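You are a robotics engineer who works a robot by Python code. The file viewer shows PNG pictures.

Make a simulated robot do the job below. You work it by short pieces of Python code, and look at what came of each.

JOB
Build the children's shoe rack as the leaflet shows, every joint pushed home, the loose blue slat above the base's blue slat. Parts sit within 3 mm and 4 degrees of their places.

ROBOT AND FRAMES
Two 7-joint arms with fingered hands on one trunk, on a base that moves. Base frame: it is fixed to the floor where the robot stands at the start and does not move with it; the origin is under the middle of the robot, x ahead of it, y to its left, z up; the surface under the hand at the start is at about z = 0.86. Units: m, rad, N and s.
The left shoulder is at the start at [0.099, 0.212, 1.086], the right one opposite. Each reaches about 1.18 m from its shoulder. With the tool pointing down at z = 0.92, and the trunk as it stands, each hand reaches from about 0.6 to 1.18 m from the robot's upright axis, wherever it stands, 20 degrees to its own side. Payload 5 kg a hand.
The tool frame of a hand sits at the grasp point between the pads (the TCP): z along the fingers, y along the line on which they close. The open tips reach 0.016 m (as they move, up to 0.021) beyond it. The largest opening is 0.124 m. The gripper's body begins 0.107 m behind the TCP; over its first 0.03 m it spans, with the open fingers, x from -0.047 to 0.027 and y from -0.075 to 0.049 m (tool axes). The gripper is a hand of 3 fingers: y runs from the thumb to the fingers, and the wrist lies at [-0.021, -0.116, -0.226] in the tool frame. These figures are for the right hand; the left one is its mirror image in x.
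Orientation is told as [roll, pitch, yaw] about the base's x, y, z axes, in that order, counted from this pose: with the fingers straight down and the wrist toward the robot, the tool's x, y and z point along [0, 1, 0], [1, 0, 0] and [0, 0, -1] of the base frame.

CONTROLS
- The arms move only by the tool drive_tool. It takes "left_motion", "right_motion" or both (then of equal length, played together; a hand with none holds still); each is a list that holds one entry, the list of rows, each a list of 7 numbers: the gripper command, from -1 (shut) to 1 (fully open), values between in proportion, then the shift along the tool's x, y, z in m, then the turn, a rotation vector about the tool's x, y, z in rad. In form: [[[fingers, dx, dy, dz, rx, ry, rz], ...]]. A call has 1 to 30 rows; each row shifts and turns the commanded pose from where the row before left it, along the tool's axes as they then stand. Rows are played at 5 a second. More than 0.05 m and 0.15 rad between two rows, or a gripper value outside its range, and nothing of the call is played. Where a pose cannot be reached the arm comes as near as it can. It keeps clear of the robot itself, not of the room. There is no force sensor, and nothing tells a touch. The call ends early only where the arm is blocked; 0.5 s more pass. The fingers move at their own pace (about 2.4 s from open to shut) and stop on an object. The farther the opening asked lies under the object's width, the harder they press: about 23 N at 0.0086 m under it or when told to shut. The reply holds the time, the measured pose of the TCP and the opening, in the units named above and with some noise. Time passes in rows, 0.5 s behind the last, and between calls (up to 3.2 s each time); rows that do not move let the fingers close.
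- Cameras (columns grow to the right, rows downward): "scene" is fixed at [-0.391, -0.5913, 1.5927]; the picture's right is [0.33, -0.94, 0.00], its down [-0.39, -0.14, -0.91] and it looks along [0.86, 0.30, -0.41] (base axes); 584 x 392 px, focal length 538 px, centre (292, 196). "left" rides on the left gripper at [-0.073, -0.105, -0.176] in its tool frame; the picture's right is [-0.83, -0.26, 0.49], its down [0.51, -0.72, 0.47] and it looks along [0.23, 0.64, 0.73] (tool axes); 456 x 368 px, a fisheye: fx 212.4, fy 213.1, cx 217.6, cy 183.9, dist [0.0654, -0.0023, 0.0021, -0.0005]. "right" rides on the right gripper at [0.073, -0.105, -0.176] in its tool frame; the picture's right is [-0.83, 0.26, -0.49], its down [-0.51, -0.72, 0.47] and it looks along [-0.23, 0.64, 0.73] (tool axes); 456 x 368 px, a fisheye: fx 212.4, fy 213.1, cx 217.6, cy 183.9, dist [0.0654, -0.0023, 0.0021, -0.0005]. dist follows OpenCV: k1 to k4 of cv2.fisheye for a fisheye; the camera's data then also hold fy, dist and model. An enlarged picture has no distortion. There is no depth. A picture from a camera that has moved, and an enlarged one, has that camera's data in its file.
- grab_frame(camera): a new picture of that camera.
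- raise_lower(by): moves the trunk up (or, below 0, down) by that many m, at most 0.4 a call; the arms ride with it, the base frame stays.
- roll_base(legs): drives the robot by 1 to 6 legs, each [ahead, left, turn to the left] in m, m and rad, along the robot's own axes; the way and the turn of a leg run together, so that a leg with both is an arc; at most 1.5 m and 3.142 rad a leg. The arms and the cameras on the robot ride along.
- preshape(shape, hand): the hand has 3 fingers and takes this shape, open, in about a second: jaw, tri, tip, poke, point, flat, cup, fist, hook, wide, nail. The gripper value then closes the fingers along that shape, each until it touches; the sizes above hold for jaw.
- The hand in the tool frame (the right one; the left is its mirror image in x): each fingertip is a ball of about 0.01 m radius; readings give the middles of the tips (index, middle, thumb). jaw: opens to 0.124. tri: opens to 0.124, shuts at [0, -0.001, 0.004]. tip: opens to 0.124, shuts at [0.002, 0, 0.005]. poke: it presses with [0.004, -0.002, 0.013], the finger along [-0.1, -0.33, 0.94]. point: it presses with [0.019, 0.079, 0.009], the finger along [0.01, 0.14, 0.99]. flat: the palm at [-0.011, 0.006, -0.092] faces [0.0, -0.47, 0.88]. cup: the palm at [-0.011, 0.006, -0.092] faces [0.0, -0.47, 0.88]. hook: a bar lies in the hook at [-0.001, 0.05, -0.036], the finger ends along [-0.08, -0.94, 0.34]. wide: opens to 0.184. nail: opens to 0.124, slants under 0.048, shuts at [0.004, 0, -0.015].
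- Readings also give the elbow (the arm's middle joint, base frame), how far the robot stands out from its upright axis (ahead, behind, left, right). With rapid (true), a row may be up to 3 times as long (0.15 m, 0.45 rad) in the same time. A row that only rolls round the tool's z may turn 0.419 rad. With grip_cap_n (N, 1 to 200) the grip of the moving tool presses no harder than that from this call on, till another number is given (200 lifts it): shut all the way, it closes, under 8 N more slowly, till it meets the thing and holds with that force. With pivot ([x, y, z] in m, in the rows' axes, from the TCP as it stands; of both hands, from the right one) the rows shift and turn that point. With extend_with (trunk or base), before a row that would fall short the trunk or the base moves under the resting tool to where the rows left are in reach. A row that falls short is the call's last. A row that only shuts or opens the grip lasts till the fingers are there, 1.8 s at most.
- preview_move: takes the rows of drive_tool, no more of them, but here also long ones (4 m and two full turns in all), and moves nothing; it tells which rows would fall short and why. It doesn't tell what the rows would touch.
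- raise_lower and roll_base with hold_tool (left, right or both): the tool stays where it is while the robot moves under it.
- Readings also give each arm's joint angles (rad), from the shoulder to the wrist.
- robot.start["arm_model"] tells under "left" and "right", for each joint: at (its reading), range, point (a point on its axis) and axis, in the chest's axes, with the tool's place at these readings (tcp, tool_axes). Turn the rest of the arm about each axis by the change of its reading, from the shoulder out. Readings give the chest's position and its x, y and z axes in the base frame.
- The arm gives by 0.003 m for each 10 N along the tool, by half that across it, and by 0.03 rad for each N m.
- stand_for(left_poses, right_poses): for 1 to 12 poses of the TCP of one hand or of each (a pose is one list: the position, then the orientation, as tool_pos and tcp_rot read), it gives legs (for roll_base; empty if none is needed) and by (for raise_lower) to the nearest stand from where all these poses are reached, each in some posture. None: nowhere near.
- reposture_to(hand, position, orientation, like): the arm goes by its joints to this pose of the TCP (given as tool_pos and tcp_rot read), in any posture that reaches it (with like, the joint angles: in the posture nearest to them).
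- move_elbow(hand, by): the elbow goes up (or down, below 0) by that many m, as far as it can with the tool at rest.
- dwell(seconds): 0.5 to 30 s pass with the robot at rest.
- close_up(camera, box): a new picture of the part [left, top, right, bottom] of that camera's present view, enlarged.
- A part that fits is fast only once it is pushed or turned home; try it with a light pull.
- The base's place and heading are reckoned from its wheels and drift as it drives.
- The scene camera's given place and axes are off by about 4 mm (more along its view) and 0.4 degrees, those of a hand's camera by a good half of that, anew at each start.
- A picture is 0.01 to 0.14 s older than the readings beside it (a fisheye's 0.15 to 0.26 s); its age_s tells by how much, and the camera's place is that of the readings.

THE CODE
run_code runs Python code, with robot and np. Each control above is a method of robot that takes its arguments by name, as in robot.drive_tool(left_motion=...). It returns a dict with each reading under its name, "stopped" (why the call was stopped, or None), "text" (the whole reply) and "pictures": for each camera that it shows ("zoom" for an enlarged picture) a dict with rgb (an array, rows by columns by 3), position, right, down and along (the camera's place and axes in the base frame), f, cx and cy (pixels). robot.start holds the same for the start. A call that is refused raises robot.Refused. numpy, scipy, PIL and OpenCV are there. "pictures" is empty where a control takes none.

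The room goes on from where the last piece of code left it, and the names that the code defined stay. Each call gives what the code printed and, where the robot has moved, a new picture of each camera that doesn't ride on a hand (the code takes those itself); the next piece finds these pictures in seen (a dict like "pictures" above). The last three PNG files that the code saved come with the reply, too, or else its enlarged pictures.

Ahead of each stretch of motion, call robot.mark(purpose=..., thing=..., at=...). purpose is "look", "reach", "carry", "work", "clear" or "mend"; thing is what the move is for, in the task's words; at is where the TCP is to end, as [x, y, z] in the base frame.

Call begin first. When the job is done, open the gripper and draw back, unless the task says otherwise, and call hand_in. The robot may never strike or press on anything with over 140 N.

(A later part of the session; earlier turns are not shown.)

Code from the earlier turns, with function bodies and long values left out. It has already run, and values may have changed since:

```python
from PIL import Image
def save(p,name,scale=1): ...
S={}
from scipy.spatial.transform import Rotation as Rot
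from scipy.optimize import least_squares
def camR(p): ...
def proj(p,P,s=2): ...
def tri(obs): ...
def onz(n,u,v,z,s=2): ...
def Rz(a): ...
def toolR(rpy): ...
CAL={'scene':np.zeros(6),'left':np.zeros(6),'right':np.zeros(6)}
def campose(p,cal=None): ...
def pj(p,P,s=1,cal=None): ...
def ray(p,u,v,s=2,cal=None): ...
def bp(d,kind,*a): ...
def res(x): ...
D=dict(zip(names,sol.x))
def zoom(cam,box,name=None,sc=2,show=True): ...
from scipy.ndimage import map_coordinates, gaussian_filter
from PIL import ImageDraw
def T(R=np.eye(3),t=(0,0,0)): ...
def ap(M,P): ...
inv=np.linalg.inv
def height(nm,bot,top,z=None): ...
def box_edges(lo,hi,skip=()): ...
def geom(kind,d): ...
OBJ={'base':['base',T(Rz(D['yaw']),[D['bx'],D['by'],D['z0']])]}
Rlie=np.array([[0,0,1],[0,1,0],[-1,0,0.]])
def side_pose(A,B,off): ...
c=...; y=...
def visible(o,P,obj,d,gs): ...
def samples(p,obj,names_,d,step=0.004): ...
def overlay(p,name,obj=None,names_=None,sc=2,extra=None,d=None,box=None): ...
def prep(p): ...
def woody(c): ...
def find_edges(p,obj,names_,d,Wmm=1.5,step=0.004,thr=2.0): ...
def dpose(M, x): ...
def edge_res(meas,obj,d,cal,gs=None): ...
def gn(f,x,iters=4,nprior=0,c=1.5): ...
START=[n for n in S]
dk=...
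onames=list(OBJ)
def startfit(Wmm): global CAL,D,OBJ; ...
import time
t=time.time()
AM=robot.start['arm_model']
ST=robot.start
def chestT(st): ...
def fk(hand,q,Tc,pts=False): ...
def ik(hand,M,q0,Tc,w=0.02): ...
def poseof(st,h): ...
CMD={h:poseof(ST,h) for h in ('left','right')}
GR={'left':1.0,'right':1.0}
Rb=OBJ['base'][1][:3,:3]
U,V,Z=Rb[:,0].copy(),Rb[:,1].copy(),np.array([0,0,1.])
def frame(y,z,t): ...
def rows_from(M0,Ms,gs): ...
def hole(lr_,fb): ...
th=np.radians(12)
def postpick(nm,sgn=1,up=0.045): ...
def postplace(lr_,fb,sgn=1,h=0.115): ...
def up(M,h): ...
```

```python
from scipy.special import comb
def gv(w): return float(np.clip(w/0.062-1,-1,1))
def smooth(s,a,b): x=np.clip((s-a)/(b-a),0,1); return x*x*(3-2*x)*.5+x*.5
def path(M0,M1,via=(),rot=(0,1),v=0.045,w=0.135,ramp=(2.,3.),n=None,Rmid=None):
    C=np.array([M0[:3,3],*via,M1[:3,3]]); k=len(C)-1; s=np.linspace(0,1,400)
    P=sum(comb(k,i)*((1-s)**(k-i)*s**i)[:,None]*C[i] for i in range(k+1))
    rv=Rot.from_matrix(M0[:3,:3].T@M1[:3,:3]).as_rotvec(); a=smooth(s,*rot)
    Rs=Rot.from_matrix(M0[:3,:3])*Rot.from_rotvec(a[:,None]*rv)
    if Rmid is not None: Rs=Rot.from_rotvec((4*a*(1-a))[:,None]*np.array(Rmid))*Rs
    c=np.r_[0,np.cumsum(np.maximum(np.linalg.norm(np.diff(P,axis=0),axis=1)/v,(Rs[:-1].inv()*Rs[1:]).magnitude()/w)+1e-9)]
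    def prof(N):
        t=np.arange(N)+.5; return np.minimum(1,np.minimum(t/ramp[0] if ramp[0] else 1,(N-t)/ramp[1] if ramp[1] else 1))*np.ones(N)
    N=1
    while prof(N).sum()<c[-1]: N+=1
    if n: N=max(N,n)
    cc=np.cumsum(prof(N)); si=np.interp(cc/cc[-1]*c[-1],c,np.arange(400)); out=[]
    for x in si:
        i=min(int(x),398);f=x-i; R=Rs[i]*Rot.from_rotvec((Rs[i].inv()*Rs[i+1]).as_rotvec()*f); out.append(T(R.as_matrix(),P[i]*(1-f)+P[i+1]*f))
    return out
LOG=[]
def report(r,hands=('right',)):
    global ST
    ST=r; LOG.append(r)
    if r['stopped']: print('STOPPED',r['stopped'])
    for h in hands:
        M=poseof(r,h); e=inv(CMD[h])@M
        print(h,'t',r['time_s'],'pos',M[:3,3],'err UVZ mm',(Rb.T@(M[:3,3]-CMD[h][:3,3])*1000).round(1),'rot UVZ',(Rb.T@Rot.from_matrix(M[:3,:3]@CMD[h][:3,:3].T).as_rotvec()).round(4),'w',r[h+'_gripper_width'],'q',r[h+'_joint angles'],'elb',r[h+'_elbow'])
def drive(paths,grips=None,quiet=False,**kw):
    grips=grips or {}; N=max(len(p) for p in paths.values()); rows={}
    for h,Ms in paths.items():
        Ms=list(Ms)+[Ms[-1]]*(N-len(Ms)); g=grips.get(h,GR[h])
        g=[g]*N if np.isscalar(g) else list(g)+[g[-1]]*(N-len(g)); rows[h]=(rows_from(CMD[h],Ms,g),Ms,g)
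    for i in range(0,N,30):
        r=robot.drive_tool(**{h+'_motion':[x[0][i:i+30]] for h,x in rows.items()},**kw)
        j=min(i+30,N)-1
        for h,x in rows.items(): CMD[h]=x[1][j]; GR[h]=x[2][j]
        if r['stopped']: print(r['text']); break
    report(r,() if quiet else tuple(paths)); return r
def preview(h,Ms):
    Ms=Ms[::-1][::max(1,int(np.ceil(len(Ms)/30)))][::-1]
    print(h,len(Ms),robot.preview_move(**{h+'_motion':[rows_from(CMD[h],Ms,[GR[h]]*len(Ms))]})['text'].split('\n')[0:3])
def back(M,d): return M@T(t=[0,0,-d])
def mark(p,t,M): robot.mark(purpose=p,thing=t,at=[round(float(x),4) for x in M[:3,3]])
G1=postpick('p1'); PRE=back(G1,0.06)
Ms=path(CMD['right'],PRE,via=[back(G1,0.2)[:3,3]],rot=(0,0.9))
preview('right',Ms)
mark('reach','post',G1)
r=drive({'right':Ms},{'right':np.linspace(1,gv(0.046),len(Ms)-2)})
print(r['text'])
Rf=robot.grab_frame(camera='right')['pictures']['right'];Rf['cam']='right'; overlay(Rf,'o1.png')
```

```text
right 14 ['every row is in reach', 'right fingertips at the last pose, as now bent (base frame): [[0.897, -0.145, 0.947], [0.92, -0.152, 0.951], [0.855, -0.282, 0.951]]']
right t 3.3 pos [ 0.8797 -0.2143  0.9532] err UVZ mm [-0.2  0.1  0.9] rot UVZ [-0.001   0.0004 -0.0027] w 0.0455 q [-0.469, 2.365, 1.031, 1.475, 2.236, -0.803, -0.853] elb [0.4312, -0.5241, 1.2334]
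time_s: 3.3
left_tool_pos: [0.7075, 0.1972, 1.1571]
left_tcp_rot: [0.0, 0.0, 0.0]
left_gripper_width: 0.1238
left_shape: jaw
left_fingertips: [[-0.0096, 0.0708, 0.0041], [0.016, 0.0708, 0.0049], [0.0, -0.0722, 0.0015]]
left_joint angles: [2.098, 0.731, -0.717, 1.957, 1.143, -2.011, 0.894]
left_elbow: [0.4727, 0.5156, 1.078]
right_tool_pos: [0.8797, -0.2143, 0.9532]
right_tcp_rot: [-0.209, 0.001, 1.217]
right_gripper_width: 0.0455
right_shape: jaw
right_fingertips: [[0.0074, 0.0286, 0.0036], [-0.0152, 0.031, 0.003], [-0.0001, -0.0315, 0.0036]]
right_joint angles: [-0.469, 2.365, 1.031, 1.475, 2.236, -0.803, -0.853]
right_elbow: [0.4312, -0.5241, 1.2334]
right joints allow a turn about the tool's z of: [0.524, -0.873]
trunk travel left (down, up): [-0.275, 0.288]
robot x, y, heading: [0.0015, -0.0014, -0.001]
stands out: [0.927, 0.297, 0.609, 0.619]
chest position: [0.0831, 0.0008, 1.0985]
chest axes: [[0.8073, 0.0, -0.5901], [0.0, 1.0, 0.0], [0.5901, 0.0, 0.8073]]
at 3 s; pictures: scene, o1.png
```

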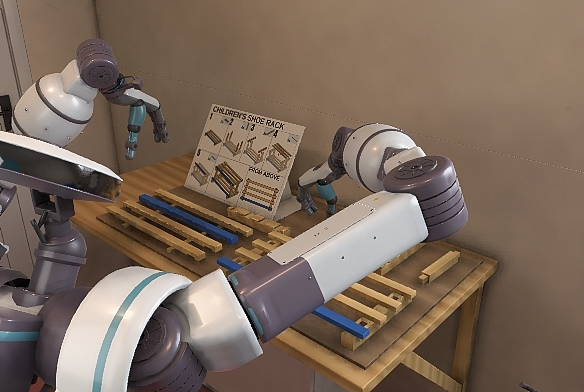

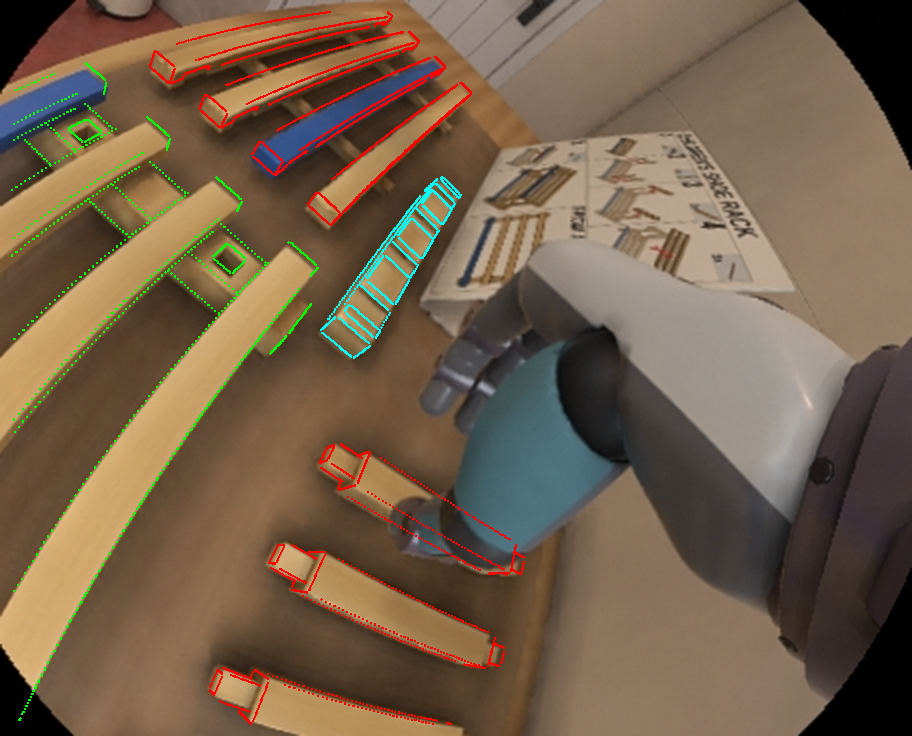

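```python
SHOT=[0]
def native(cam):
    if cam=='scene': p=robot.grab_frame(camera='scene')['pictures']['scene']
    else: p=robot.grab_frame(camera=cam)['pictures'][cam]
    p['cam']=cam; return p
def tiles(cam,groups,nat=None,margin=6,minsz=50):
    nat=nat or native(cam); SHOT[0]+=1; out=[]; H,W=nat['rgb'].shape[:2]
    for P in groups:
        uv=pj(nat,np.atleast_2d(P)); lo=uv.min(0)-margin;hi=uv.max(0)+margin; c=(lo+hi)/2; h=np.maximum((hi-lo)/2,minsz/2)
        b=[max(0,c[0]-h[0]),max(0,c[1]-h[1]),min(W,c[0]+h[0]),min(H,c[1]+h[1])]
        if b[2]-b[0]<12 or b[3]-b[1]<12: continue
        try: p=zoom(cam,b)
        except robot.Refused as e: print('refused',b,e); continue
        p['shot']=SHOT[0]; p['tool']=poseof(ST,cam) if cam!='scene' else None; out.append(p)
    return out
def ends(nm,obj=None):
    k,M=(obj or OBJ)[nm]; Bx,_=geom(k,D); lo=Bx[:,0].min(0);hi=Bx[:,1].max(0)
    return ap(M,np.array([[x,y,z] for x in (lo[0],hi[0]) for y in (lo[1],hi[1]) for z in (lo[2],hi[2])]))
def around(P,r): return np.array(P)+r*np.array([[1,0,0],[-1,0,0],[0,1,0],[0,-1,0],[0,0,.7],[0,0,-.7]])
for n in START: S[n]['shot']={'scene':-1,'left':-2,'right':-3}[S[n]['cam']]
def sheet(ims,name,cols=3,w=456):
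    ims=[im.resize((w,int(im.height*w/im.width))) for im in ims]; h=max(im.height for im in ims); rows=(len(ims)+cols-1)//cols
    o=Image.new('RGB',(w*min(cols,len(ims)),h*rows))
    for i,im in enumerate(ims): o.paste(im,((i%cols)*w,(i//cols)*h))
    o.save(name)
A1=tiles('right',[around(hole(1,1),0.05),around(hole(1,-1),0.05),ends('rL'),around(ap(OBJ['p1'][1],[0,0,-0.07]),0.025),ends('p2'),ends('p3'),around(ap(OBJ['s4'][1],[0,-0.2,0]),0.04),around(ap(OBJ['s2'][1],[0,-0.2,0]),0.05)])
A1s=tiles('scene',[around(hole(-1,1),0.05),around(hole(-1,-1),0.05),ends('p4')],minsz=66)
print([int(p['f']) for p in A1],A1[0]['position'],A1[1]['position'],A1[0]['right'],A1[1]['right'])
CALP=[S[n] for n in START]+A1+A1s
def bundle(pics,Wmm,dims=dk,onm=onames,shot_sig=(0.0003,0.001)):
    global D,CAL,OBJ
    meas=sum([find_edges(p,OBJ,onm,D,Wmm) for p in pics],[])
    shots=sorted(set(p['shot'] for p in pics if p['cam']!='scene')); c0={s:next(p.get('corr',np.zeros(6)) for p in pics if p['shot']==s).copy() for s in shots}
    def unpack(x):
        d=dict(D)
        for i,k in enumerate(dims): d[k]=D[k]+x[i]
        i=len(dims); cal={c:CAL[c]+x[i+6*j:i+6*j+6] for j,c in enumerate(['scene','left','right'])}; i+=18; obj=dict(OBJ)
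        for nm in onm:
            k,M=OBJ[nm]; M=dpose(M,np.array([x[i],x[i+1],0,0,0,x[i+2]])); i+=3
            M[2,3]= d['z0']+(d['a']/2 if k=='post' else 0) if k!='slat' else M[2,3]+x[-1]
            obj[nm]=[k,M]
        cs={s:c0[s]+x[i+6*j:i+6*j+6] for j,s in enumerate(shots)}
        for p in pics:
            if p['cam']!='scene':
                c=cs[p['shot']]; p['corr']=c
        return d,cal,obj,cs
    def f(x):
        d,cal,obj,cs=unpack(x)
        pr=np.concatenate([cal[c]/(sg*np.array([.003,.003,.005,.005,.005,.005])) for c,sg in [('scene',1),('left',.55),('right',.55)]]+[c/np.repeat(shot_sig,3) for c in cs.values()])
        return np.r_[edge_res(meas,obj,d,cal),pr*4]
    x,r,C=gn(f,np.zeros(len(dims)+18+3*len(onm)+6*len(shots)+1),2,18+6*len(shots))
    D,CAL,OBJ,cs=unpack(x); print(len(r),np.median(np.abs(r))); return cs
def showmodel():
    print({k:round(float(D[k]*1000),2) for k in dk}); print(CAL)
    for nm,(k,M) in OBJ.items(): print(nm,M[:3,3],np.degrees(np.arctan2(*(M[[1,0],2] if k=='post' else M[[1,0],0]))).round(2))
for W in (3,2,1.2): cs=bundle(CALP,W)
showmodel(); print(cs)
sheet([overlay(p,None) for p in A1+A1s[:1]],'o1.png')
```

```text
[782, 271, 862, 1701, 570, 451, 1489, 876] [ 0.742  -0.2725  1.109 ] [ 0.742  -0.2725  1.109 ] [ 0.757  -0.0015  0.6534] [ 0.757  -0.0015  0.6534]
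13703 0.7361678226169623
13723 0.721038751087327
13714 0.6416351660055131
{'Lr': 382.67, 'wr': 30.01, 'hr': 29.84, 'lr': 231.72, 'p': 61.72, 'ws': 23.56, 'ts': 11.63, 'ls': 442.82, 'hs': 14.88, 'hu': 61.48, 'a': 23.52, 'Lp': 140.72, 't': 13.85, 'tl': 20.1, 'lr2': 231.99, 'wr2': 30.28, 'h2': 23.6, 'hb': 6.17, 'nw': 24.43, 'ws2': 23.98, 't2': 11.26, 't3': 4.67, 'ls2': 443.22, 'sn': 30.92, 'z0': 866.42}
{'scene': array([-0.0023,  0.0005, -0.0163,  0.0043, -0.0058,  0.0016]), 'left': array([-0.0031,  0.0019, -0.0003,  0.0013, -0.0011,  0.0022]), 'right': array([ 0.0015,  0.002 ,  0.005 , -0.0037, -0.0044, -0.0033])}
base [ 0.6385 -0.2671  0.8664] -22.09
p1 [ 0.9393 -0.235   0.8782] -20.14
p2 [ 0.9136 -0.2985  0.8782] -22.14
p3 [ 0.8878 -0.3619  0.8782] -20.16
p4 [ 0.8268 -0.5493  0.8782] -24.56
rR [ 0.8601 -0.4439  0.8664] -22.1
rL [ 0.9017 -0.0156  0.8664] 67.83
s1 [0.7433 0.2451 0.8821] -22.12
s2 [0.7974 0.2231 0.8821] -22.11
sB [0.8507 0.2015 0.8821] -22.11
s4 [0.9047 0.1795 0.8821] -22.1
{-3: array([ 0.0001,  0.    , -0.0005,  0.001 ,  0.0003, -0.0015]), -2: array([-0.    ,  0.0001,  0.    ,  0.0002, -0.0002, -0.0002]), 1: array([-0.0001, -0.0001,  0.0005, -0.0012, -0.0006,  0.0017])}
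at 3 s; pictures: o1.png
```

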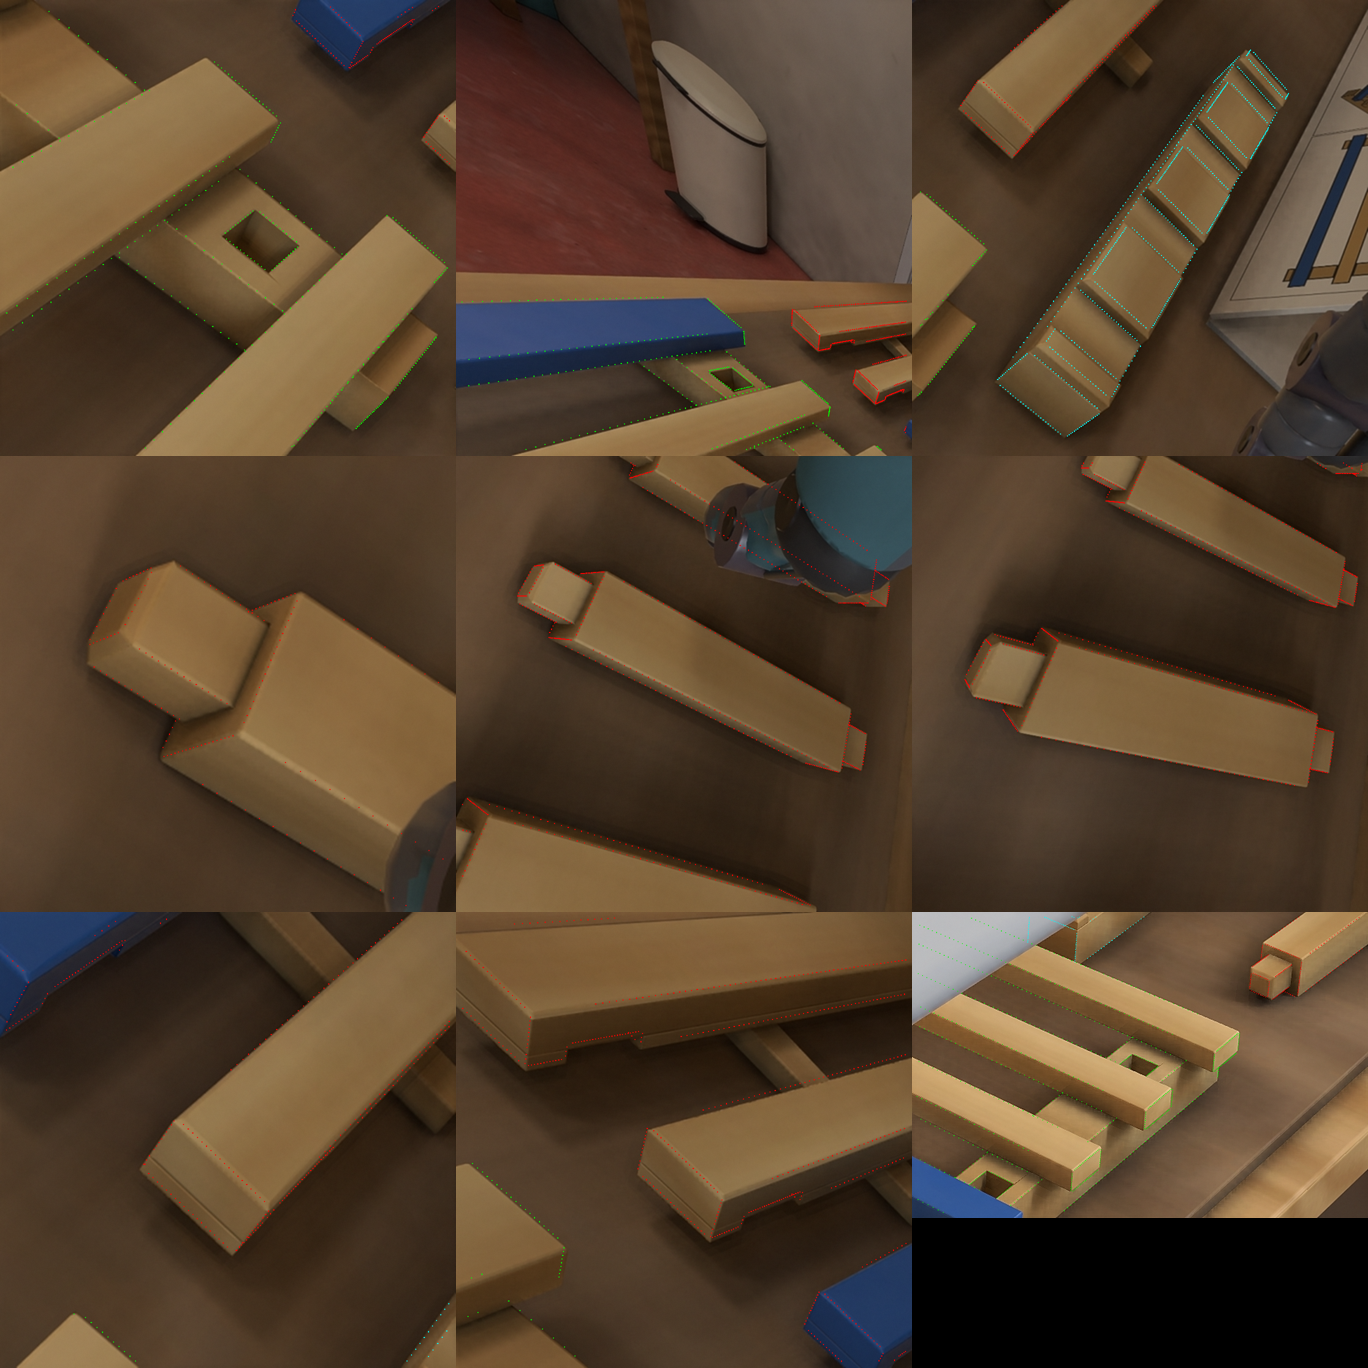

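```python
import inspect
PRI={'scene':np.array([.003,.003,.012,.005,.005,.005]),'left':np.array([.002,.002,.006,.003,.003,.003]),'right':np.array([.002,.002,.006,.003,.003,.003])}
def bundle(pics,Wmm,dims=dk,onm=onames,shot_sig=(0.0003,0.001)):
    global D,CAL,OBJ
    meas=sum([find_edges(p,OBJ,[n for n in onm if n not in p.get('skip',())],D,Wmm) for p in pics],[])
    shots=sorted(set(p['shot'] for p in pics if p['cam']!='scene')); c0={s:next(p.get('corr',np.zeros(6)) for p in pics if p['shot']==s).copy() for s in shots}
    def unpack(x):
        d=dict(D)
        for i,k in enumerate(dims): d[k]=D[k]+x[i]
        i=len(dims); cal={c:CAL[c]+x[i+6*j:i+6*j+6] for j,c in enumerate(['scene','left','right'])}; i+=18; obj=dict(OBJ)
        for nm in onm:
            k,M=OBJ[nm]; M=dpose(M,np.array([x[i],x[i+1],0,0,0,x[i+2]])); i+=3
            M[2,3]= d['z0']+(d['a']/2 if k=='post' else 0) if k!='slat' else M[2,3]+x[-1]
            obj[nm]=[k,M]
        cs={s:c0[s]+x[i+6*j:i+6*j+6] for j,s in enumerate(shots)}
        for p in pics:
            if p['cam']!='scene': p['corr']=cs[p['shot']]
        return d,cal,obj,cs
    def f(x):
        d,cal,obj,cs=unpack(x)
        pr=np.concatenate([cal[c]/PRI[c] for c in cal]+[c/np.repeat(shot_sig,3) for c in cs.values()])
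        return np.r_[edge_res(meas,obj,d,cal),pr*4]
    x,r,C=gn(f,np.zeros(len(dims)+18+3*len(onm)+6*len(shots)+1),2,18+6*len(shots))
    D,CAL,OBJ,cs=unpack(x); print(len(r),np.median(np.abs(r))); return cs
cs=bundle(CALP,1.0); showmodel(); print(cs)
OBJ0={k:[v[0],v[1].copy()] for k,v in OBJ.items()}
Rb=OBJ['base'][1][:3,:3].copy(); U,V=Rb[:,0].copy(),Rb[:,1].copy()
def postpick(nm,sgn=1,up=0.045):
    M=OBJ[nm][1]; ax=M[:3,2]; t=M[:3,3]-ax*up; t[2]=D['z0']+0.0178
    return frame(sgn*np.cross(Z,ax),-np.cos(th)*Z+np.sin(th)*ax,t)@T(t=[0,0.0007,0])
G1=postpick('p1'); print(G1[:3,3])
if abs(D['z0']-0.866)<0.002:
    mark('reach','post',G1)
    drive({'right':path(CMD['right'],G1,v=0.025,ramp=(1.5,3))})
    r=drive({'right':[G1]},{'right':-1}); print(r['right_fingertips'])
    Rf=native('right'); overlay(Rf,'o1.png')
```

```text
13768 0.6146653036402008
{'Lr': 384.57, 'wr': 30.16, 'hr': 29.98, 'lr': 232.86, 'p': 62.03, 'ws': 23.67, 'ts': 11.68, 'ls': 444.97, 'hs': 14.95, 'hu': 61.75, 'a': 23.65, 'Lp': 141.4, 't': 13.92, 'tl': 20.21, 'lr2': 232.96, 'wr2': 30.39, 'h2': 23.66, 'hb': 6.3, 'nw': 24.87, 'ws2': 24.12, 't2': 11.3, 't3': 4.69, 'ls2': 445.52, 'sn': 31.04, 'z0': 864.3}
{'scene': array([-0.0022,  0.0014, -0.0217,  0.0044, -0.0058,  0.0015]), 'left': array([-0.0045,  0.0027,  0.    ,  0.0015, -0.0012,  0.0023]), 'right': array([ 0.002 ,  0.003 ,  0.0054, -0.003 , -0.0044, -0.0025])}
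base [ 0.6388 -0.2673  0.8643] -22.09
p1 [ 0.9411 -0.2351  0.8761] -20.15
p2 [ 0.9152 -0.2989  0.8761] -22.15
p3 [ 0.8893 -0.3626  0.8761] -20.15
p4 [ 0.828  -0.5509  0.8761] -24.56
rR [ 0.8615 -0.445   0.8643] -22.1
rL [ 0.9033 -0.0145  0.8643] 67.82
s1 [0.7442 0.2474 0.88  ] -22.13
s2 [0.7985 0.2253 0.88  ] -22.11
sB [0.8521 0.2035 0.88  ] -22.12
s4 [0.9064 0.1814 0.88  ] -22.11
{-3: array([ 0.0001, -0.    , -0.0003,  0.0006,  0.0006, -0.0013]), -2: array([-0.    ,  0.0001,  0.    ,  0.0002, -0.0001, -0.0002]), 1: array([-0.    , -0.0001,  0.0003, -0.0005, -0.0004,  0.0015])}
[ 0.8991 -0.219   0.8821]
right t 5.0 pos [ 0.9    -0.2182  0.8869] err UVZ mm [0.5 1.1 4.8] rot UVZ [ 0.006   0.0016 -0.0032] w 0.0449 q [-0.583, 2.381, 1.044, 1.419, 2.239, -0.74, -0.925] elb [0.4508, -0.5182, 1.1985]
right t 6.7 pos [ 0.8998 -0.2164  0.8898] err UVZ mm [-0.3  2.7  7.7] rot UVZ [ 0.01   -0.0013 -0.0072] w 0.0182 q [-0.581, 2.381, 1.044, 1.422, 2.238, -0.737, -0.92] elb [0.4511, -0.519, 1.1987]
[[0.0096, 0.0172, 0.0062], [-0.0154, 0.0203, 0.0048], [0.0003, -0.024, 0.0042]]
at 7 s; pictures: scene, o1.png
```

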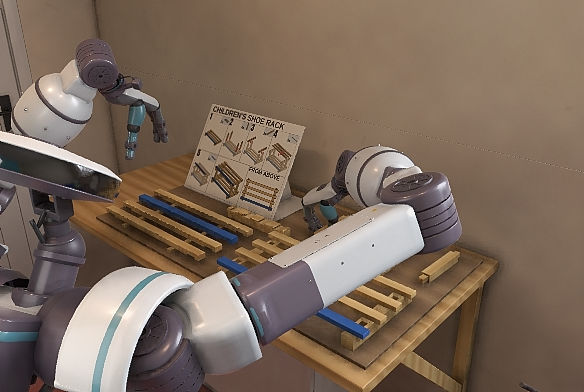

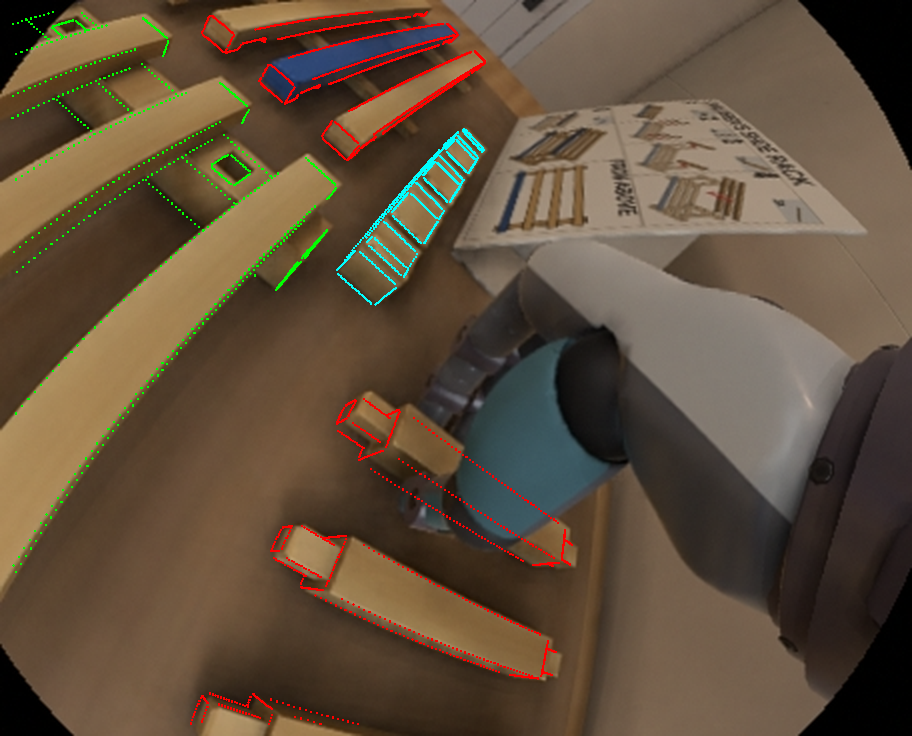

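```python
A2=tiles('right',[around(hole(1,1),0.04),ends('rL'),ends('p2'),around(ap(OBJ['s4'][1],[0,-0.2,0]),0.04),around(ap(OBJ['p1'][1],[0,0,-0.07]),0.025),around(ap(OBJ['p1'][1],[0,0,0.07]),0.025),around(CMD['right'][:3,3],0.04)])
A2s=tiles('scene',[around(CMD['right'][:3,3],0.06)],minsz=66)
A2l=tiles('left',[around(CMD['right'][:3,3],0.05)])
sheet([overlay(p,None) for p in A2+A2s+A2l],'o1.png')
```

```text
at 7 s; pictures: o1.png
```

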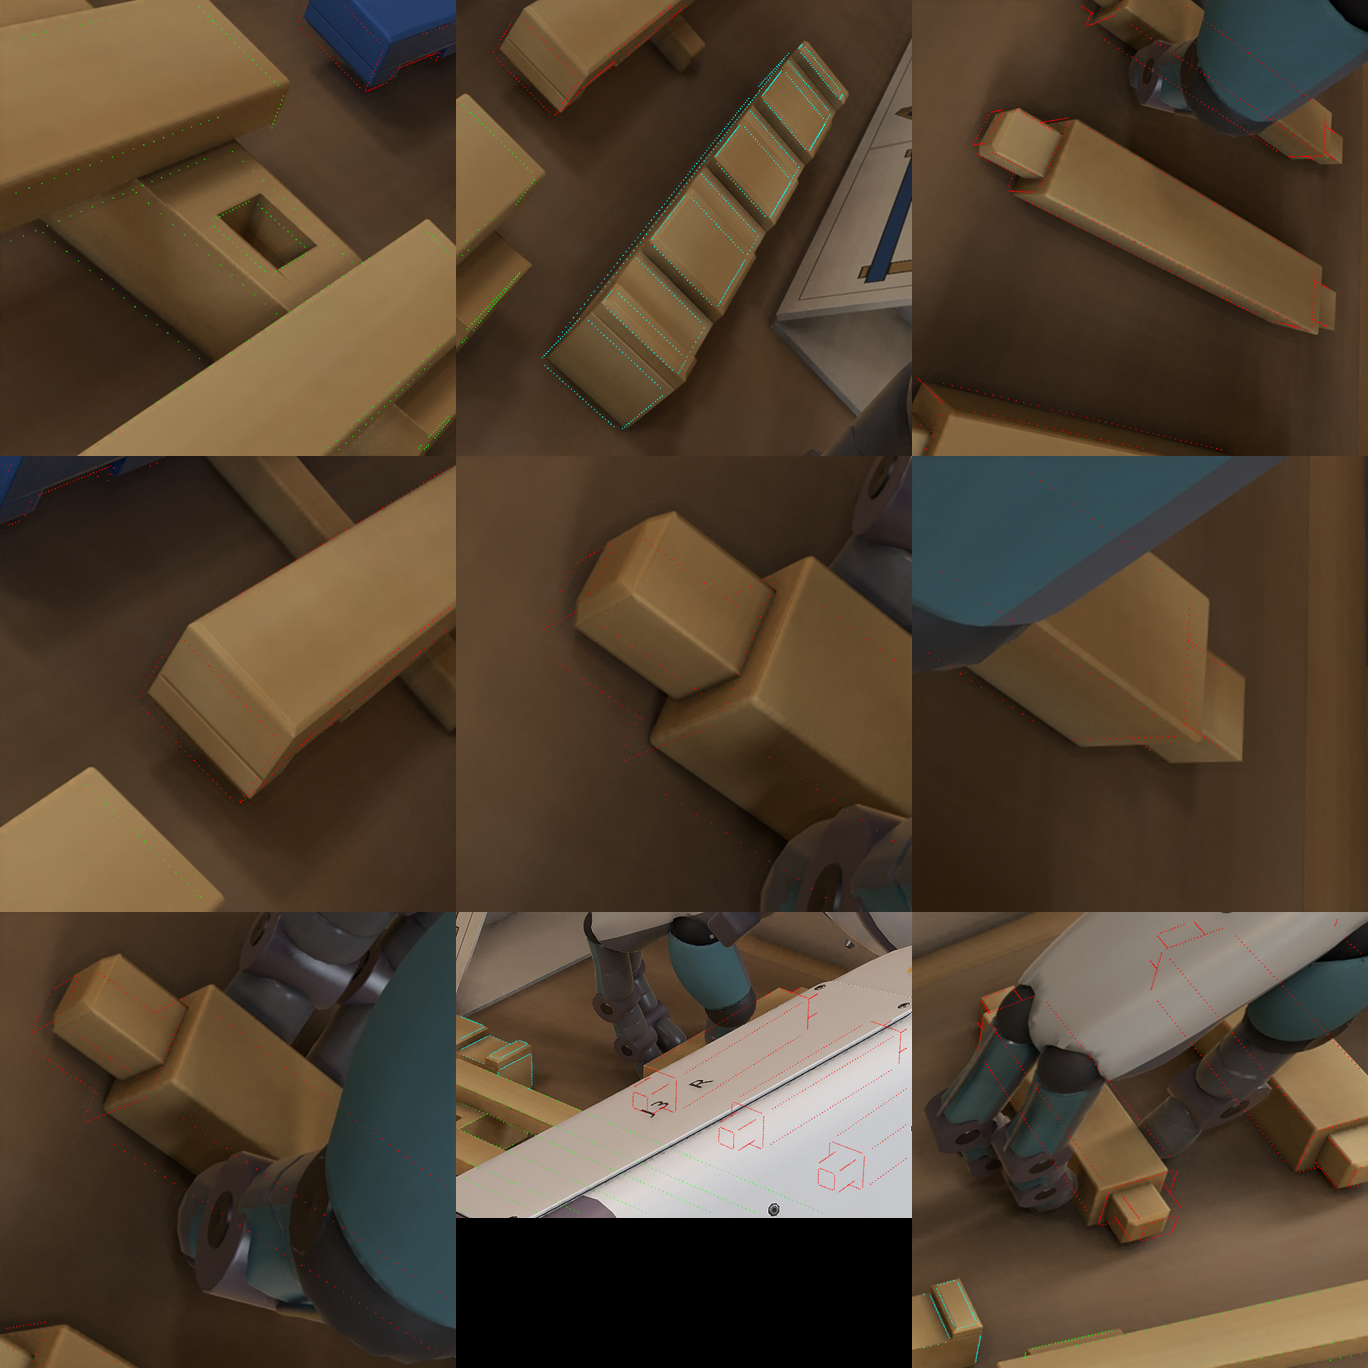

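```python
def lfit(pics,free,use,Ws=(4,2.5,1.5,1.0),shot_sig=(0.001,0.003),verbose=True,step=0.003):
    # free: {name:(shift sigmas, turn sigmas)}; updates OBJ; hand shots get a correction each
    fn=list(free); M0={n:OBJ[n][1].copy() for n in fn}; shots=sorted(set(p['shot'] for p in pics if p['cam']!='scene'))
    sig=np.concatenate([np.r_[np.ones(3)*free[n][0],np.ones(3)*free[n][1]] for n in fn]+[np.repeat(shot_sig,3)]*len(shots))
    gs={k:geom(k,D) for k in ('base','post','rail','slat')}
    def unpack(x):
        for i,n in enumerate(fn): OBJ[n]=[OBJ[n][0],dpose(M0[n],x[6*i:6*i+6])]
        for p in pics:
            if p['cam']!='scene': j=6*len(fn)+6*shots.index(p['shot']); p['corr']=x[j:j+6].copy()
    x=np.zeros(len(sig)); unpack(x)
    for W in Ws:
        meas=sum([find_edges(p,OBJ,[n for n in dict.fromkeys(list(use)+fn) if n not in p.get('skip',())],D,W,step=step) for p in pics],[])
        def f(x): unpack(x); return np.r_[edge_res(meas,OBJ,D,CAL,gs),2*x/sig]
        x,r,C=gn(f,x,2,len(sig),c=1.5*max(1,W/1.5)); unpack(x)
    sd=np.sqrt(np.diag(C))*2
    if verbose:
        print('n',len(r),'med',np.median(np.abs(r)).round(2))
        for i,n in enumerate(fn): print(' ',n,'moved UVZ',(Rb.T@x[6*i:6*i+3]*1000).round(2),'turn',(Rb.T@x[6*i+3:6*i+6]).round(4),'sd',(sd[6*i:6*i+3]*1000).round(2),sd[6*i+3:6*i+6].round(4),'pts',sum(len(m['ei']) for m in meas if m['nm']==n))
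        for j,s in enumerate(shots): k=6*len(fn)+6*j; print('  shot',s,next(p['cam'] for p in pics if p['shot']==s),(x[k:k+3]*1000).round(2),x[k+3:k+6].round(4))
    return x
def toolof(p):
    M=p['tool'].copy(); c=p.get('corr',np.zeros(6)); o=np.array(p['position']); R=Rot.from_rotvec(c[3:]).as_matrix()
    return T(R@M[:3,:3],o+c[:3]+R@(M[:3,3]-o))
OBJ['p1'][1]=dpose(OBJ['p1'][1],np.r_[V*0.002,0,0,-0.01])
lfit(A2+A2l,{'p1':(0.005,0.1)},['base','p2','rL','s4','sB'])
H=inv(toolof(A2[0]))@OBJ['p1'][1]; print(H, OBJ['p1'][1])
sheet([overlay(p,None) for p in A2+A2l],'o1.png')
```

```text
n 1138 med 0.55
  p1 moved UVZ [ 0.51 -0.18 -0.01] turn [ 0.0133  0.0034 -0.0171] sd [0.09 0.06 0.12] [0.0043 0.002  0.0007] pts 277
  shot 3 right [-0.94  0.28 -3.59] [ 0.0016 -0.0028  0.0017]
  shot 5 left [ 0.81  0.55 -0.21] [ 0.0005  0.0004 -0.0017]
[[ 0.2142 -0.0213 -0.9766 -0.0434]
 [ 0.0009  0.9998 -0.0216 -0.0019]
 [ 0.9768  0.0037  0.2142  0.0202]
 [ 0.      0.      0.      1.    ]] [[ 0.002   0.3697  0.9292  0.9423]
 [ 0.0136  0.9291 -0.3697 -0.2336]
 [-0.9999  0.0134 -0.0032  0.8761]
 [ 0.      0.      0.      1.    ]]
at 7 s; pictures: o1.png
```

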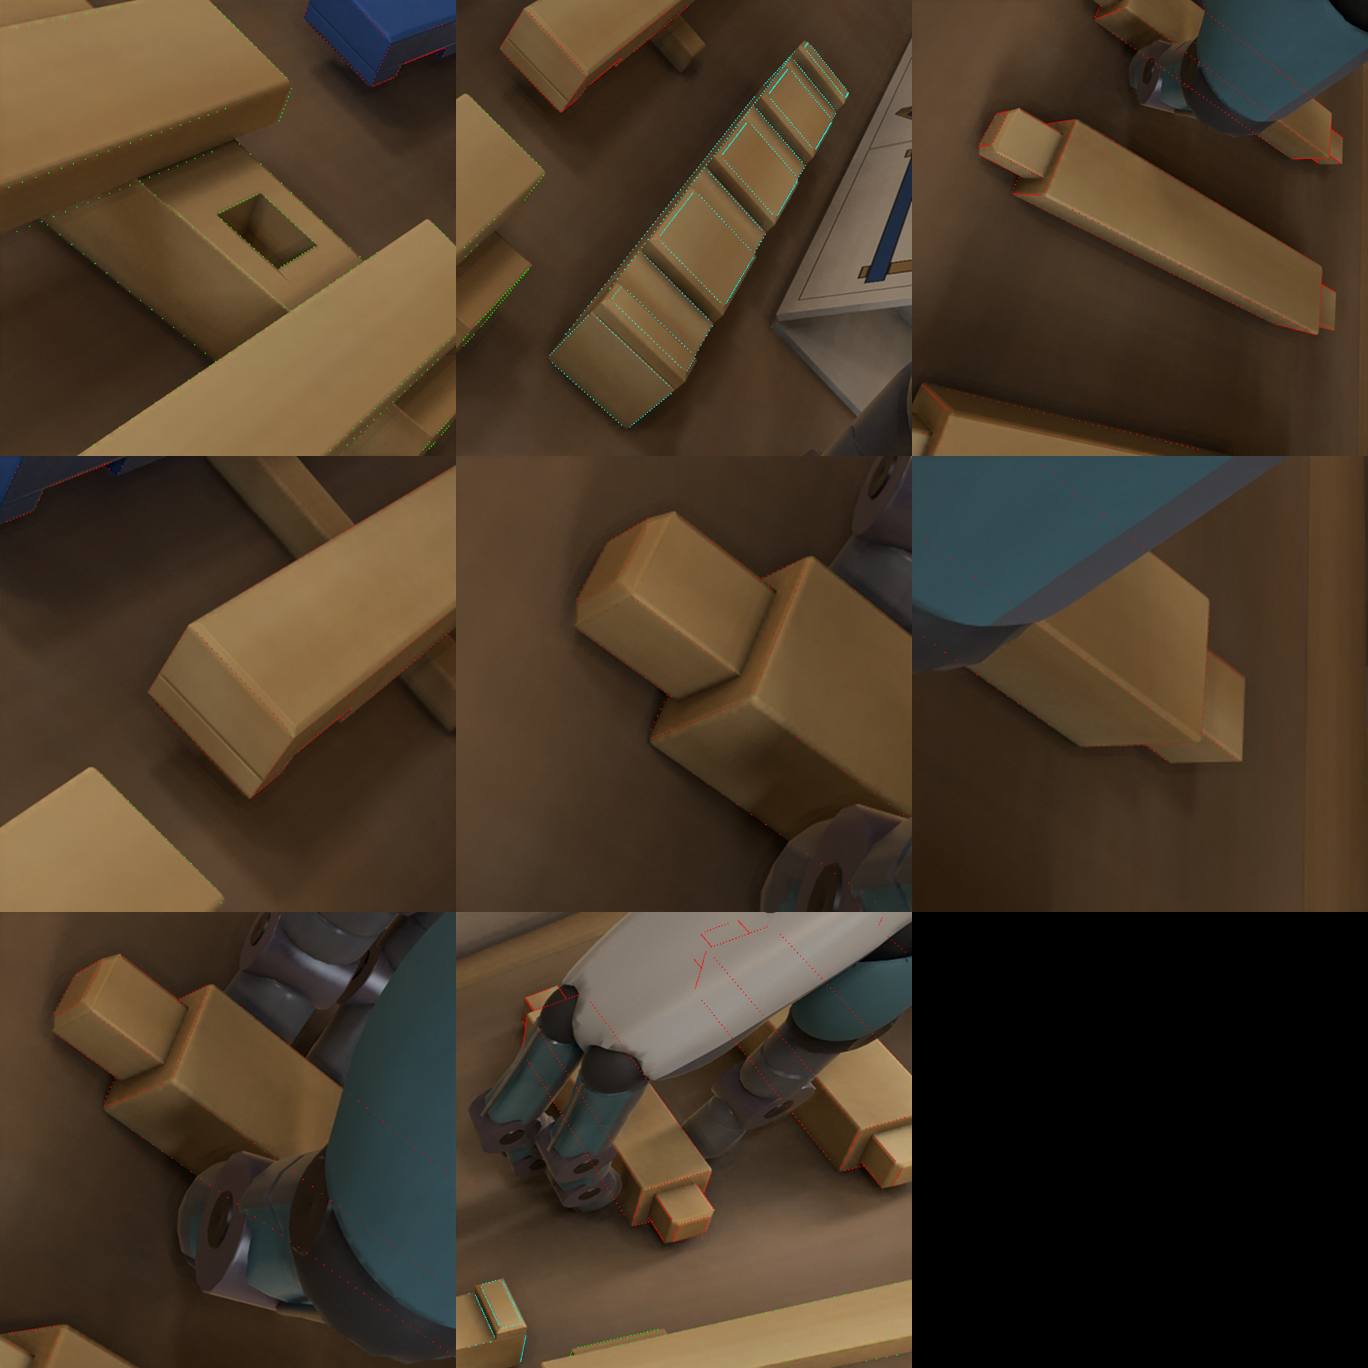

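```python
for p in (A1[0],A2[0],Rf,S['ra']):
    print(p['position'],p['age_s'], None if p.get('tool') is None else ap(inv(p['tool']),p['position']))
r=robot.grab_frame(camera='right'); print(r['text']); print(r['pictures']['right']['position'])
print(fk('right',ST['right_joint angles'],chestT(ST))[:3,3],ST['right_tool_pos'],ST['chest position'],ST['robot x, y, heading'])
for l in LOG: print(fk('right',l['right_joint angles'],chestT(l))[:3,3]-l['right_tool_pos'])
```

```text
[ 0.742  -0.2725  1.109 ] 0.238 [ 0.0743 -0.1025 -0.1749]
[ 0.7622 -0.2781  1.0442] 0.257 [ 0.0722 -0.1045 -0.1745]
[ 0.7622 -0.2781  1.0442] 0.257 None
[ 0.5348 -0.3881  1.3026] 0.252 None
taken
[ 0.7622 -0.2781  1.0442]
[ 0.9001 -0.2166  0.8886] [0.8998, -0.2164, 0.8898] [0.0822, 0.0004, 1.0985] [0.0015, -0.0014, -0.001]
[0.0005 0.0014 0.0006]
[ 0.0002 -0.0003  0.0003]
[ 0.0003 -0.0002 -0.0012]
at 7 s; pictures: none, as the robot has not moved
```

```python
LOOSE={A1[0]['shot']}
def bundle(pics,Wmm,dims=dk,onm=onames,shot_sig=(0.0004,0.0012)):
    global D,CAL,OBJ0
    meas=sum([find_edges(p,{n:OBJ0[n] for n in OBJ0 if n not in p.get('gone',())},[n for n in onm if n not in p.get('skip',()) and n not in p.get('gone',())],D,Wmm) for p in pics],[])
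    shots=sorted(set(p['shot'] for p in pics if p['cam']!='scene')); c0={s:next(p.get('corr',np.zeros(6)) for p in pics if p['shot']==s).copy() for s in shots}
    def unpack(x):
        d=dict(D)
        for i,k in enumerate(dims): d[k]=D[k]+x[i]
        i=len(dims); cal={c:CAL[c]+x[i+6*j:i+6*j+6] for j,c in enumerate(['scene','left','right'])}; i+=18; obj=dict(OBJ0)
        for nm in onm:
            k,M=OBJ0[nm]; M=dpose(M,np.array([x[i],x[i+1],0,0,0,x[i+2]])); i+=3
            M[2,3]= d['z0']+(d['a']/2 if k=='post' else 0) if k!='slat' else M[2,3]+x[-1]
            obj[nm]=[k,M]
        cs={s:c0[s]+x[i+6*j:i+6*j+6] for j,s in enumerate(shots)}
        for p in pics:
            if p['cam']!='scene': p['corr']=cs[p['shot']]
        return d,cal,obj,cs
    def f(x):
        d,cal,obj,cs=unpack(x)
        pr=np.concatenate([cal[c]/PRI[c] for c in cal]+[c/np.repeat(shot_sig,3)/(10 if s in LOOSE else 1) for s,c in cs.items()])
        return np.r_[edge_res(meas,obj,d,cal),pr*4]
    x,r,C=gn(f,np.zeros(len(dims)+18+3*len(onm)+6*len(shots)+1),3,18+6*len(shots))
    D,CAL,OBJ0,cs=unpack(x); print(len(r),np.median(np.abs(r))); return cs
def showmodel():
    print({k:round(float(D[k]*1000),2) for k in dk}); print(CAL)
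    for nm,(k,M) in OBJ0.items(): print(nm,M[:3,3],np.degrees(np.arctan2(*(M[[1,0],2] if k=='post' else M[[1,0],0]))).round(2))
OBJ0={k:[v[0],v[1].copy()] for k,v in OBJ0.items()}
for p in A2: p['skip']=('p1',)
PRI['scene'][2]=0.008; PRI['left'][2]=PRI['right'][2]=0.004
CALP=[S[n] for n in START]+A1+A1s+A2[:4]
for W in (1.2,1.0): cs=bundle(CALP,W)
showmodel(); print(cs)
```

```text
14536 0.598765620088092
14231 0.591087004983257
{'Lr': 380.33, 'wr': 29.84, 'hr': 29.64, 'lr': 230.26, 'p': 61.34, 'ws': 23.42, 'ts': 11.57, 'ls': 440.07, 'hs': 14.79, 'hu': 61.07, 'a': 23.39, 'Lp': 139.82, 't': 13.78, 'tl': 19.99, 'lr2': 230.35, 'wr2': 30.08, 'h2': 23.36, 'hb': 6.25, 'nw': 24.76, 'ws2': 23.9, 't2': 11.11, 't3': 4.62, 'ls2': 440.62, 'sn': 30.74, 'z0': 869.6}
{'scene': array([-0.0031, -0.0012, -0.0091,  0.0045, -0.0057,  0.0016]), 'left': array([-0.0022,  0.0009, -0.0004,  0.0016, -0.0011,  0.0022]), 'right': array([ 0.0002,  0.0009,  0.0052, -0.0019, -0.0035, -0.0019])}
base [ 0.6388 -0.266   0.8696] -22.1
p1 [ 0.9378 -0.2342  0.8813] -20.14
p2 [ 0.9121 -0.2973  0.8813] -22.15
p3 [ 0.8866 -0.3603  0.8813] -20.15
p4 [ 0.8258 -0.5464  0.8813] -24.56
rR [ 0.8591 -0.4417  0.8696] -22.11
rL [ 0.9005 -0.0159  0.8696] 67.82
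s1 [0.7431 0.243  0.8852] -22.13
s2 [0.7968 0.2211 0.8852] -22.12
sB [0.8498 0.1997 0.8852] -22.13
s4 [0.9035 0.1778 0.8852] -22.12
{-3: array([ 0.0001, -0.    , -0.0002,  0.0009,  0.0016, -0.001 ]), -2: array([-0.    ,  0.0001,  0.    ,  0.0003, -0.0002, -0.0003]), 1: array([ 0.0008, -0.0011,  0.0032, -0.0002, -0.0004,  0.0021]), 3: array([-0.0001, -0.0001,  0.0002,  0.0004, -0.001 ,  0.0014])}
at 7 s; pictures: none, as the robot has not moved
```

```python
P1=OBJ['p1'][1].copy()
OBJ={k:[v[0],v[1].copy()] for k,v in OBJ0.items()}
Rb=OBJ['base'][1][:3,:3].copy(); U,V=Rb[:,0].copy(),Rb[:,1].copy()
OBJ['p1'][1]=dpose(OBJ['p1'][1],np.r_[V*0.002,0,0,-0.027])
for p in A2: p['skip']=()
lfit(A2+A2l,{'p1':(0.005,0.1)},['base','p2','rL','s4','sB'])
H=inv(toolof(A2[0]))@OBJ['p1'][1]; print(H)
def post_goal(lr_,fb,gap=0.0):
    B=OBJ['base'][1]; return T(B[:3,:3]@np.array([[0,1,0],[1,0,0],[0,0,-1.]]),hole(lr_,fb)+Z*(D['Lp']/2+gap))
def lowest(Ms,nm,H):
    c=ap(inv(OBJ[nm][1]),ends(nm)); return np.array([ap(M@H,c)[:,2].min() for M in Ms]).round(3)
def still(Ms,n=2): return list(Ms)+[Ms[-1]]*n
HV=post_goal(1,-1,0.032)@inv(H)
M0=CMD['right']
Ms=path(M0,HV,via=[M0[:3,3]+Z*0.16,(M0[:3,3]+HV[:3,3])/2*[1,1,0]+Z*1.12,HV[:3,3]+Z*0.07],rot=(0.06,0.9),ramp=(2.5,4))
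print(lowest(Ms,'p1',H)); preview('right',Ms)
def armpath(h,Ms):
    q=np.array(ST[h+'_joint angles']); out=[]
    for M in Ms:
        q,e=ik(h,M,q,chestT(ST)); out.append((q,e,fk(h,q,chestT(ST),True)[1]))
    return out
for q,e,P in armpath('right',Ms)[::3]: print(q.round(2),round(e,3),P[3].round(2),P[5].round(2))
```

```text
n 1124 med 0.47
  p1 moved UVZ [ 0.48 -0.22  0.01] turn [ 0.0136  0.003  -0.0003] sd [0.09 0.06 0.12] [0.0043 0.002  0.0007] pts 277
  shot 3 right [-0.29 -0.07  0.08] [ 0.0002 -0.0024  0.0016]
  shot 5 left [ 0.86  0.57 -0.2 ] [ 0.0005  0.0004 -0.0019]
[[ 0.2142 -0.0218 -0.9766 -0.0396]
 [ 0.0026  0.9998 -0.0217 -0.0019]
 [ 0.9768  0.0021  0.2142  0.0177]
 [ 0.      0.      0.      1.    ]]
[0.869 0.895 0.927 0.946 0.958 0.965 0.969 0.971 0.971 0.971 0.97  0.968 0.966 0.963 0.961 0.957 0.952 0.944 0.933 0.918 0.913]
right 21 ['every row is in reach', 'right fingertips at the last pose, as now bent (base frame): [[0.67, -0.074, 1.052], [0.67, -0.081, 1.029], [0.63, -0.062, 1.043]]']
[-0.58  2.38  1.04  1.42  2.24 -0.75 -0.92] 0.0 [ 0.45 -0.52  1.2 ] [ 0.83 -0.32  1.12]
[-0.47  2.33  1.07  1.47  2.34 -0.79 -0.73] 0.0 [ 0.42 -0.54  1.23] [ 0.81 -0.33  1.2 ]
[-0.39  2.22  1.05  1.62  2.43 -0.65 -0.42] 0.0 [ 0.38 -0.57  1.24] [ 0.76 -0.35  1.22]
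[-0.27  2.13  0.94  1.83  2.46 -0.41 -0.08] 0.0 [ 0.33 -0.6   1.24] [ 0.69 -0.35  1.21]
[-0.02  2.12  0.64  2.06  2.55 -0.05  0.22] 0.0 [ 0.29 -0.61  1.28] [ 0.61 -0.33  1.18]
[0.1  2.17 0.46 2.3  2.8  0.36 0.34] 0.0 [ 0.27 -0.6   1.31] [ 0.53 -0.29  1.14]
[0.05 2.24 0.43 2.48 2.86 0.75 0.55] 0.0 [ 0.3  -0.58  1.33] [ 0.46 -0.24  1.09]
at 7 s; pictures: scene
```

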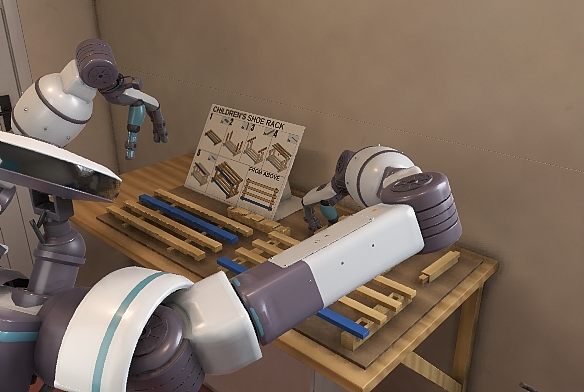

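```python
preview('right',Ms[::2]+[HV,up(HV,-0.02),up(HV,-0.04)])
mark('carry','post',up(HV,-0.032))
r=drive({'right':still(Ms)})
def look_post(nm,lr_,fb,cams=('right','left','scene'),extra=()):
    M=OBJ[nm][1]; bot=ap(M,[0,0,0.08]); top=ap(M,[0,0,-0.07]); h=hole(lr_,fb); pics=[]
    if 'right' in cams: pics+=tiles('right',[np.r_[around(bot,0.02),around(h,0.025)],around(top,0.024),around(hole(lr_,-fb),0.05),around(ap(OBJ['base'][1],[0,lr_*0.1,0.04]),0.05),*extra])
    if 'left' in cams: pics+=tiles('left',[np.r_[around(bot,0.03),around(h,0.045)],around(ap(M,[0,0,-0.03]),0.06)])
    if 'scene' in cams: pics+=tiles('scene',[np.r_[around(bot,0.03),around(h,0.045)],around(ap(M,[0,0,-0.03]),0.06)],minsz=66)
    return pics
OBJ['p1'][1]=poseof(ST,'right')@H
pics=look_post('p1',1,-1)
sheet([overlay(p,None) for p in pics],'o1.png')
Rf=native('right'); overlay(Rf,'o2.png')
```

```text
right 14 ['every row is in reach', 'right fingertips at the last pose, as now bent (base frame): [[0.669, -0.074, 1.012], [0.67, -0.081, 0.989], [0.63, -0.062, 1.003]]']
right t 11.4 pos [ 0.652  -0.0751  1.045 ] err UVZ mm [0.7 0.4 1.4] rot UVZ [-0.0029  0.0017  0.0061] w 0.0182 q [0.038, 2.302, 0.374, 2.492, 2.775, 0.805, 0.648] elb [0.3093, -0.5572, 1.3396]
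at 11 s; pictures: scene, o1.png, o2.png
```

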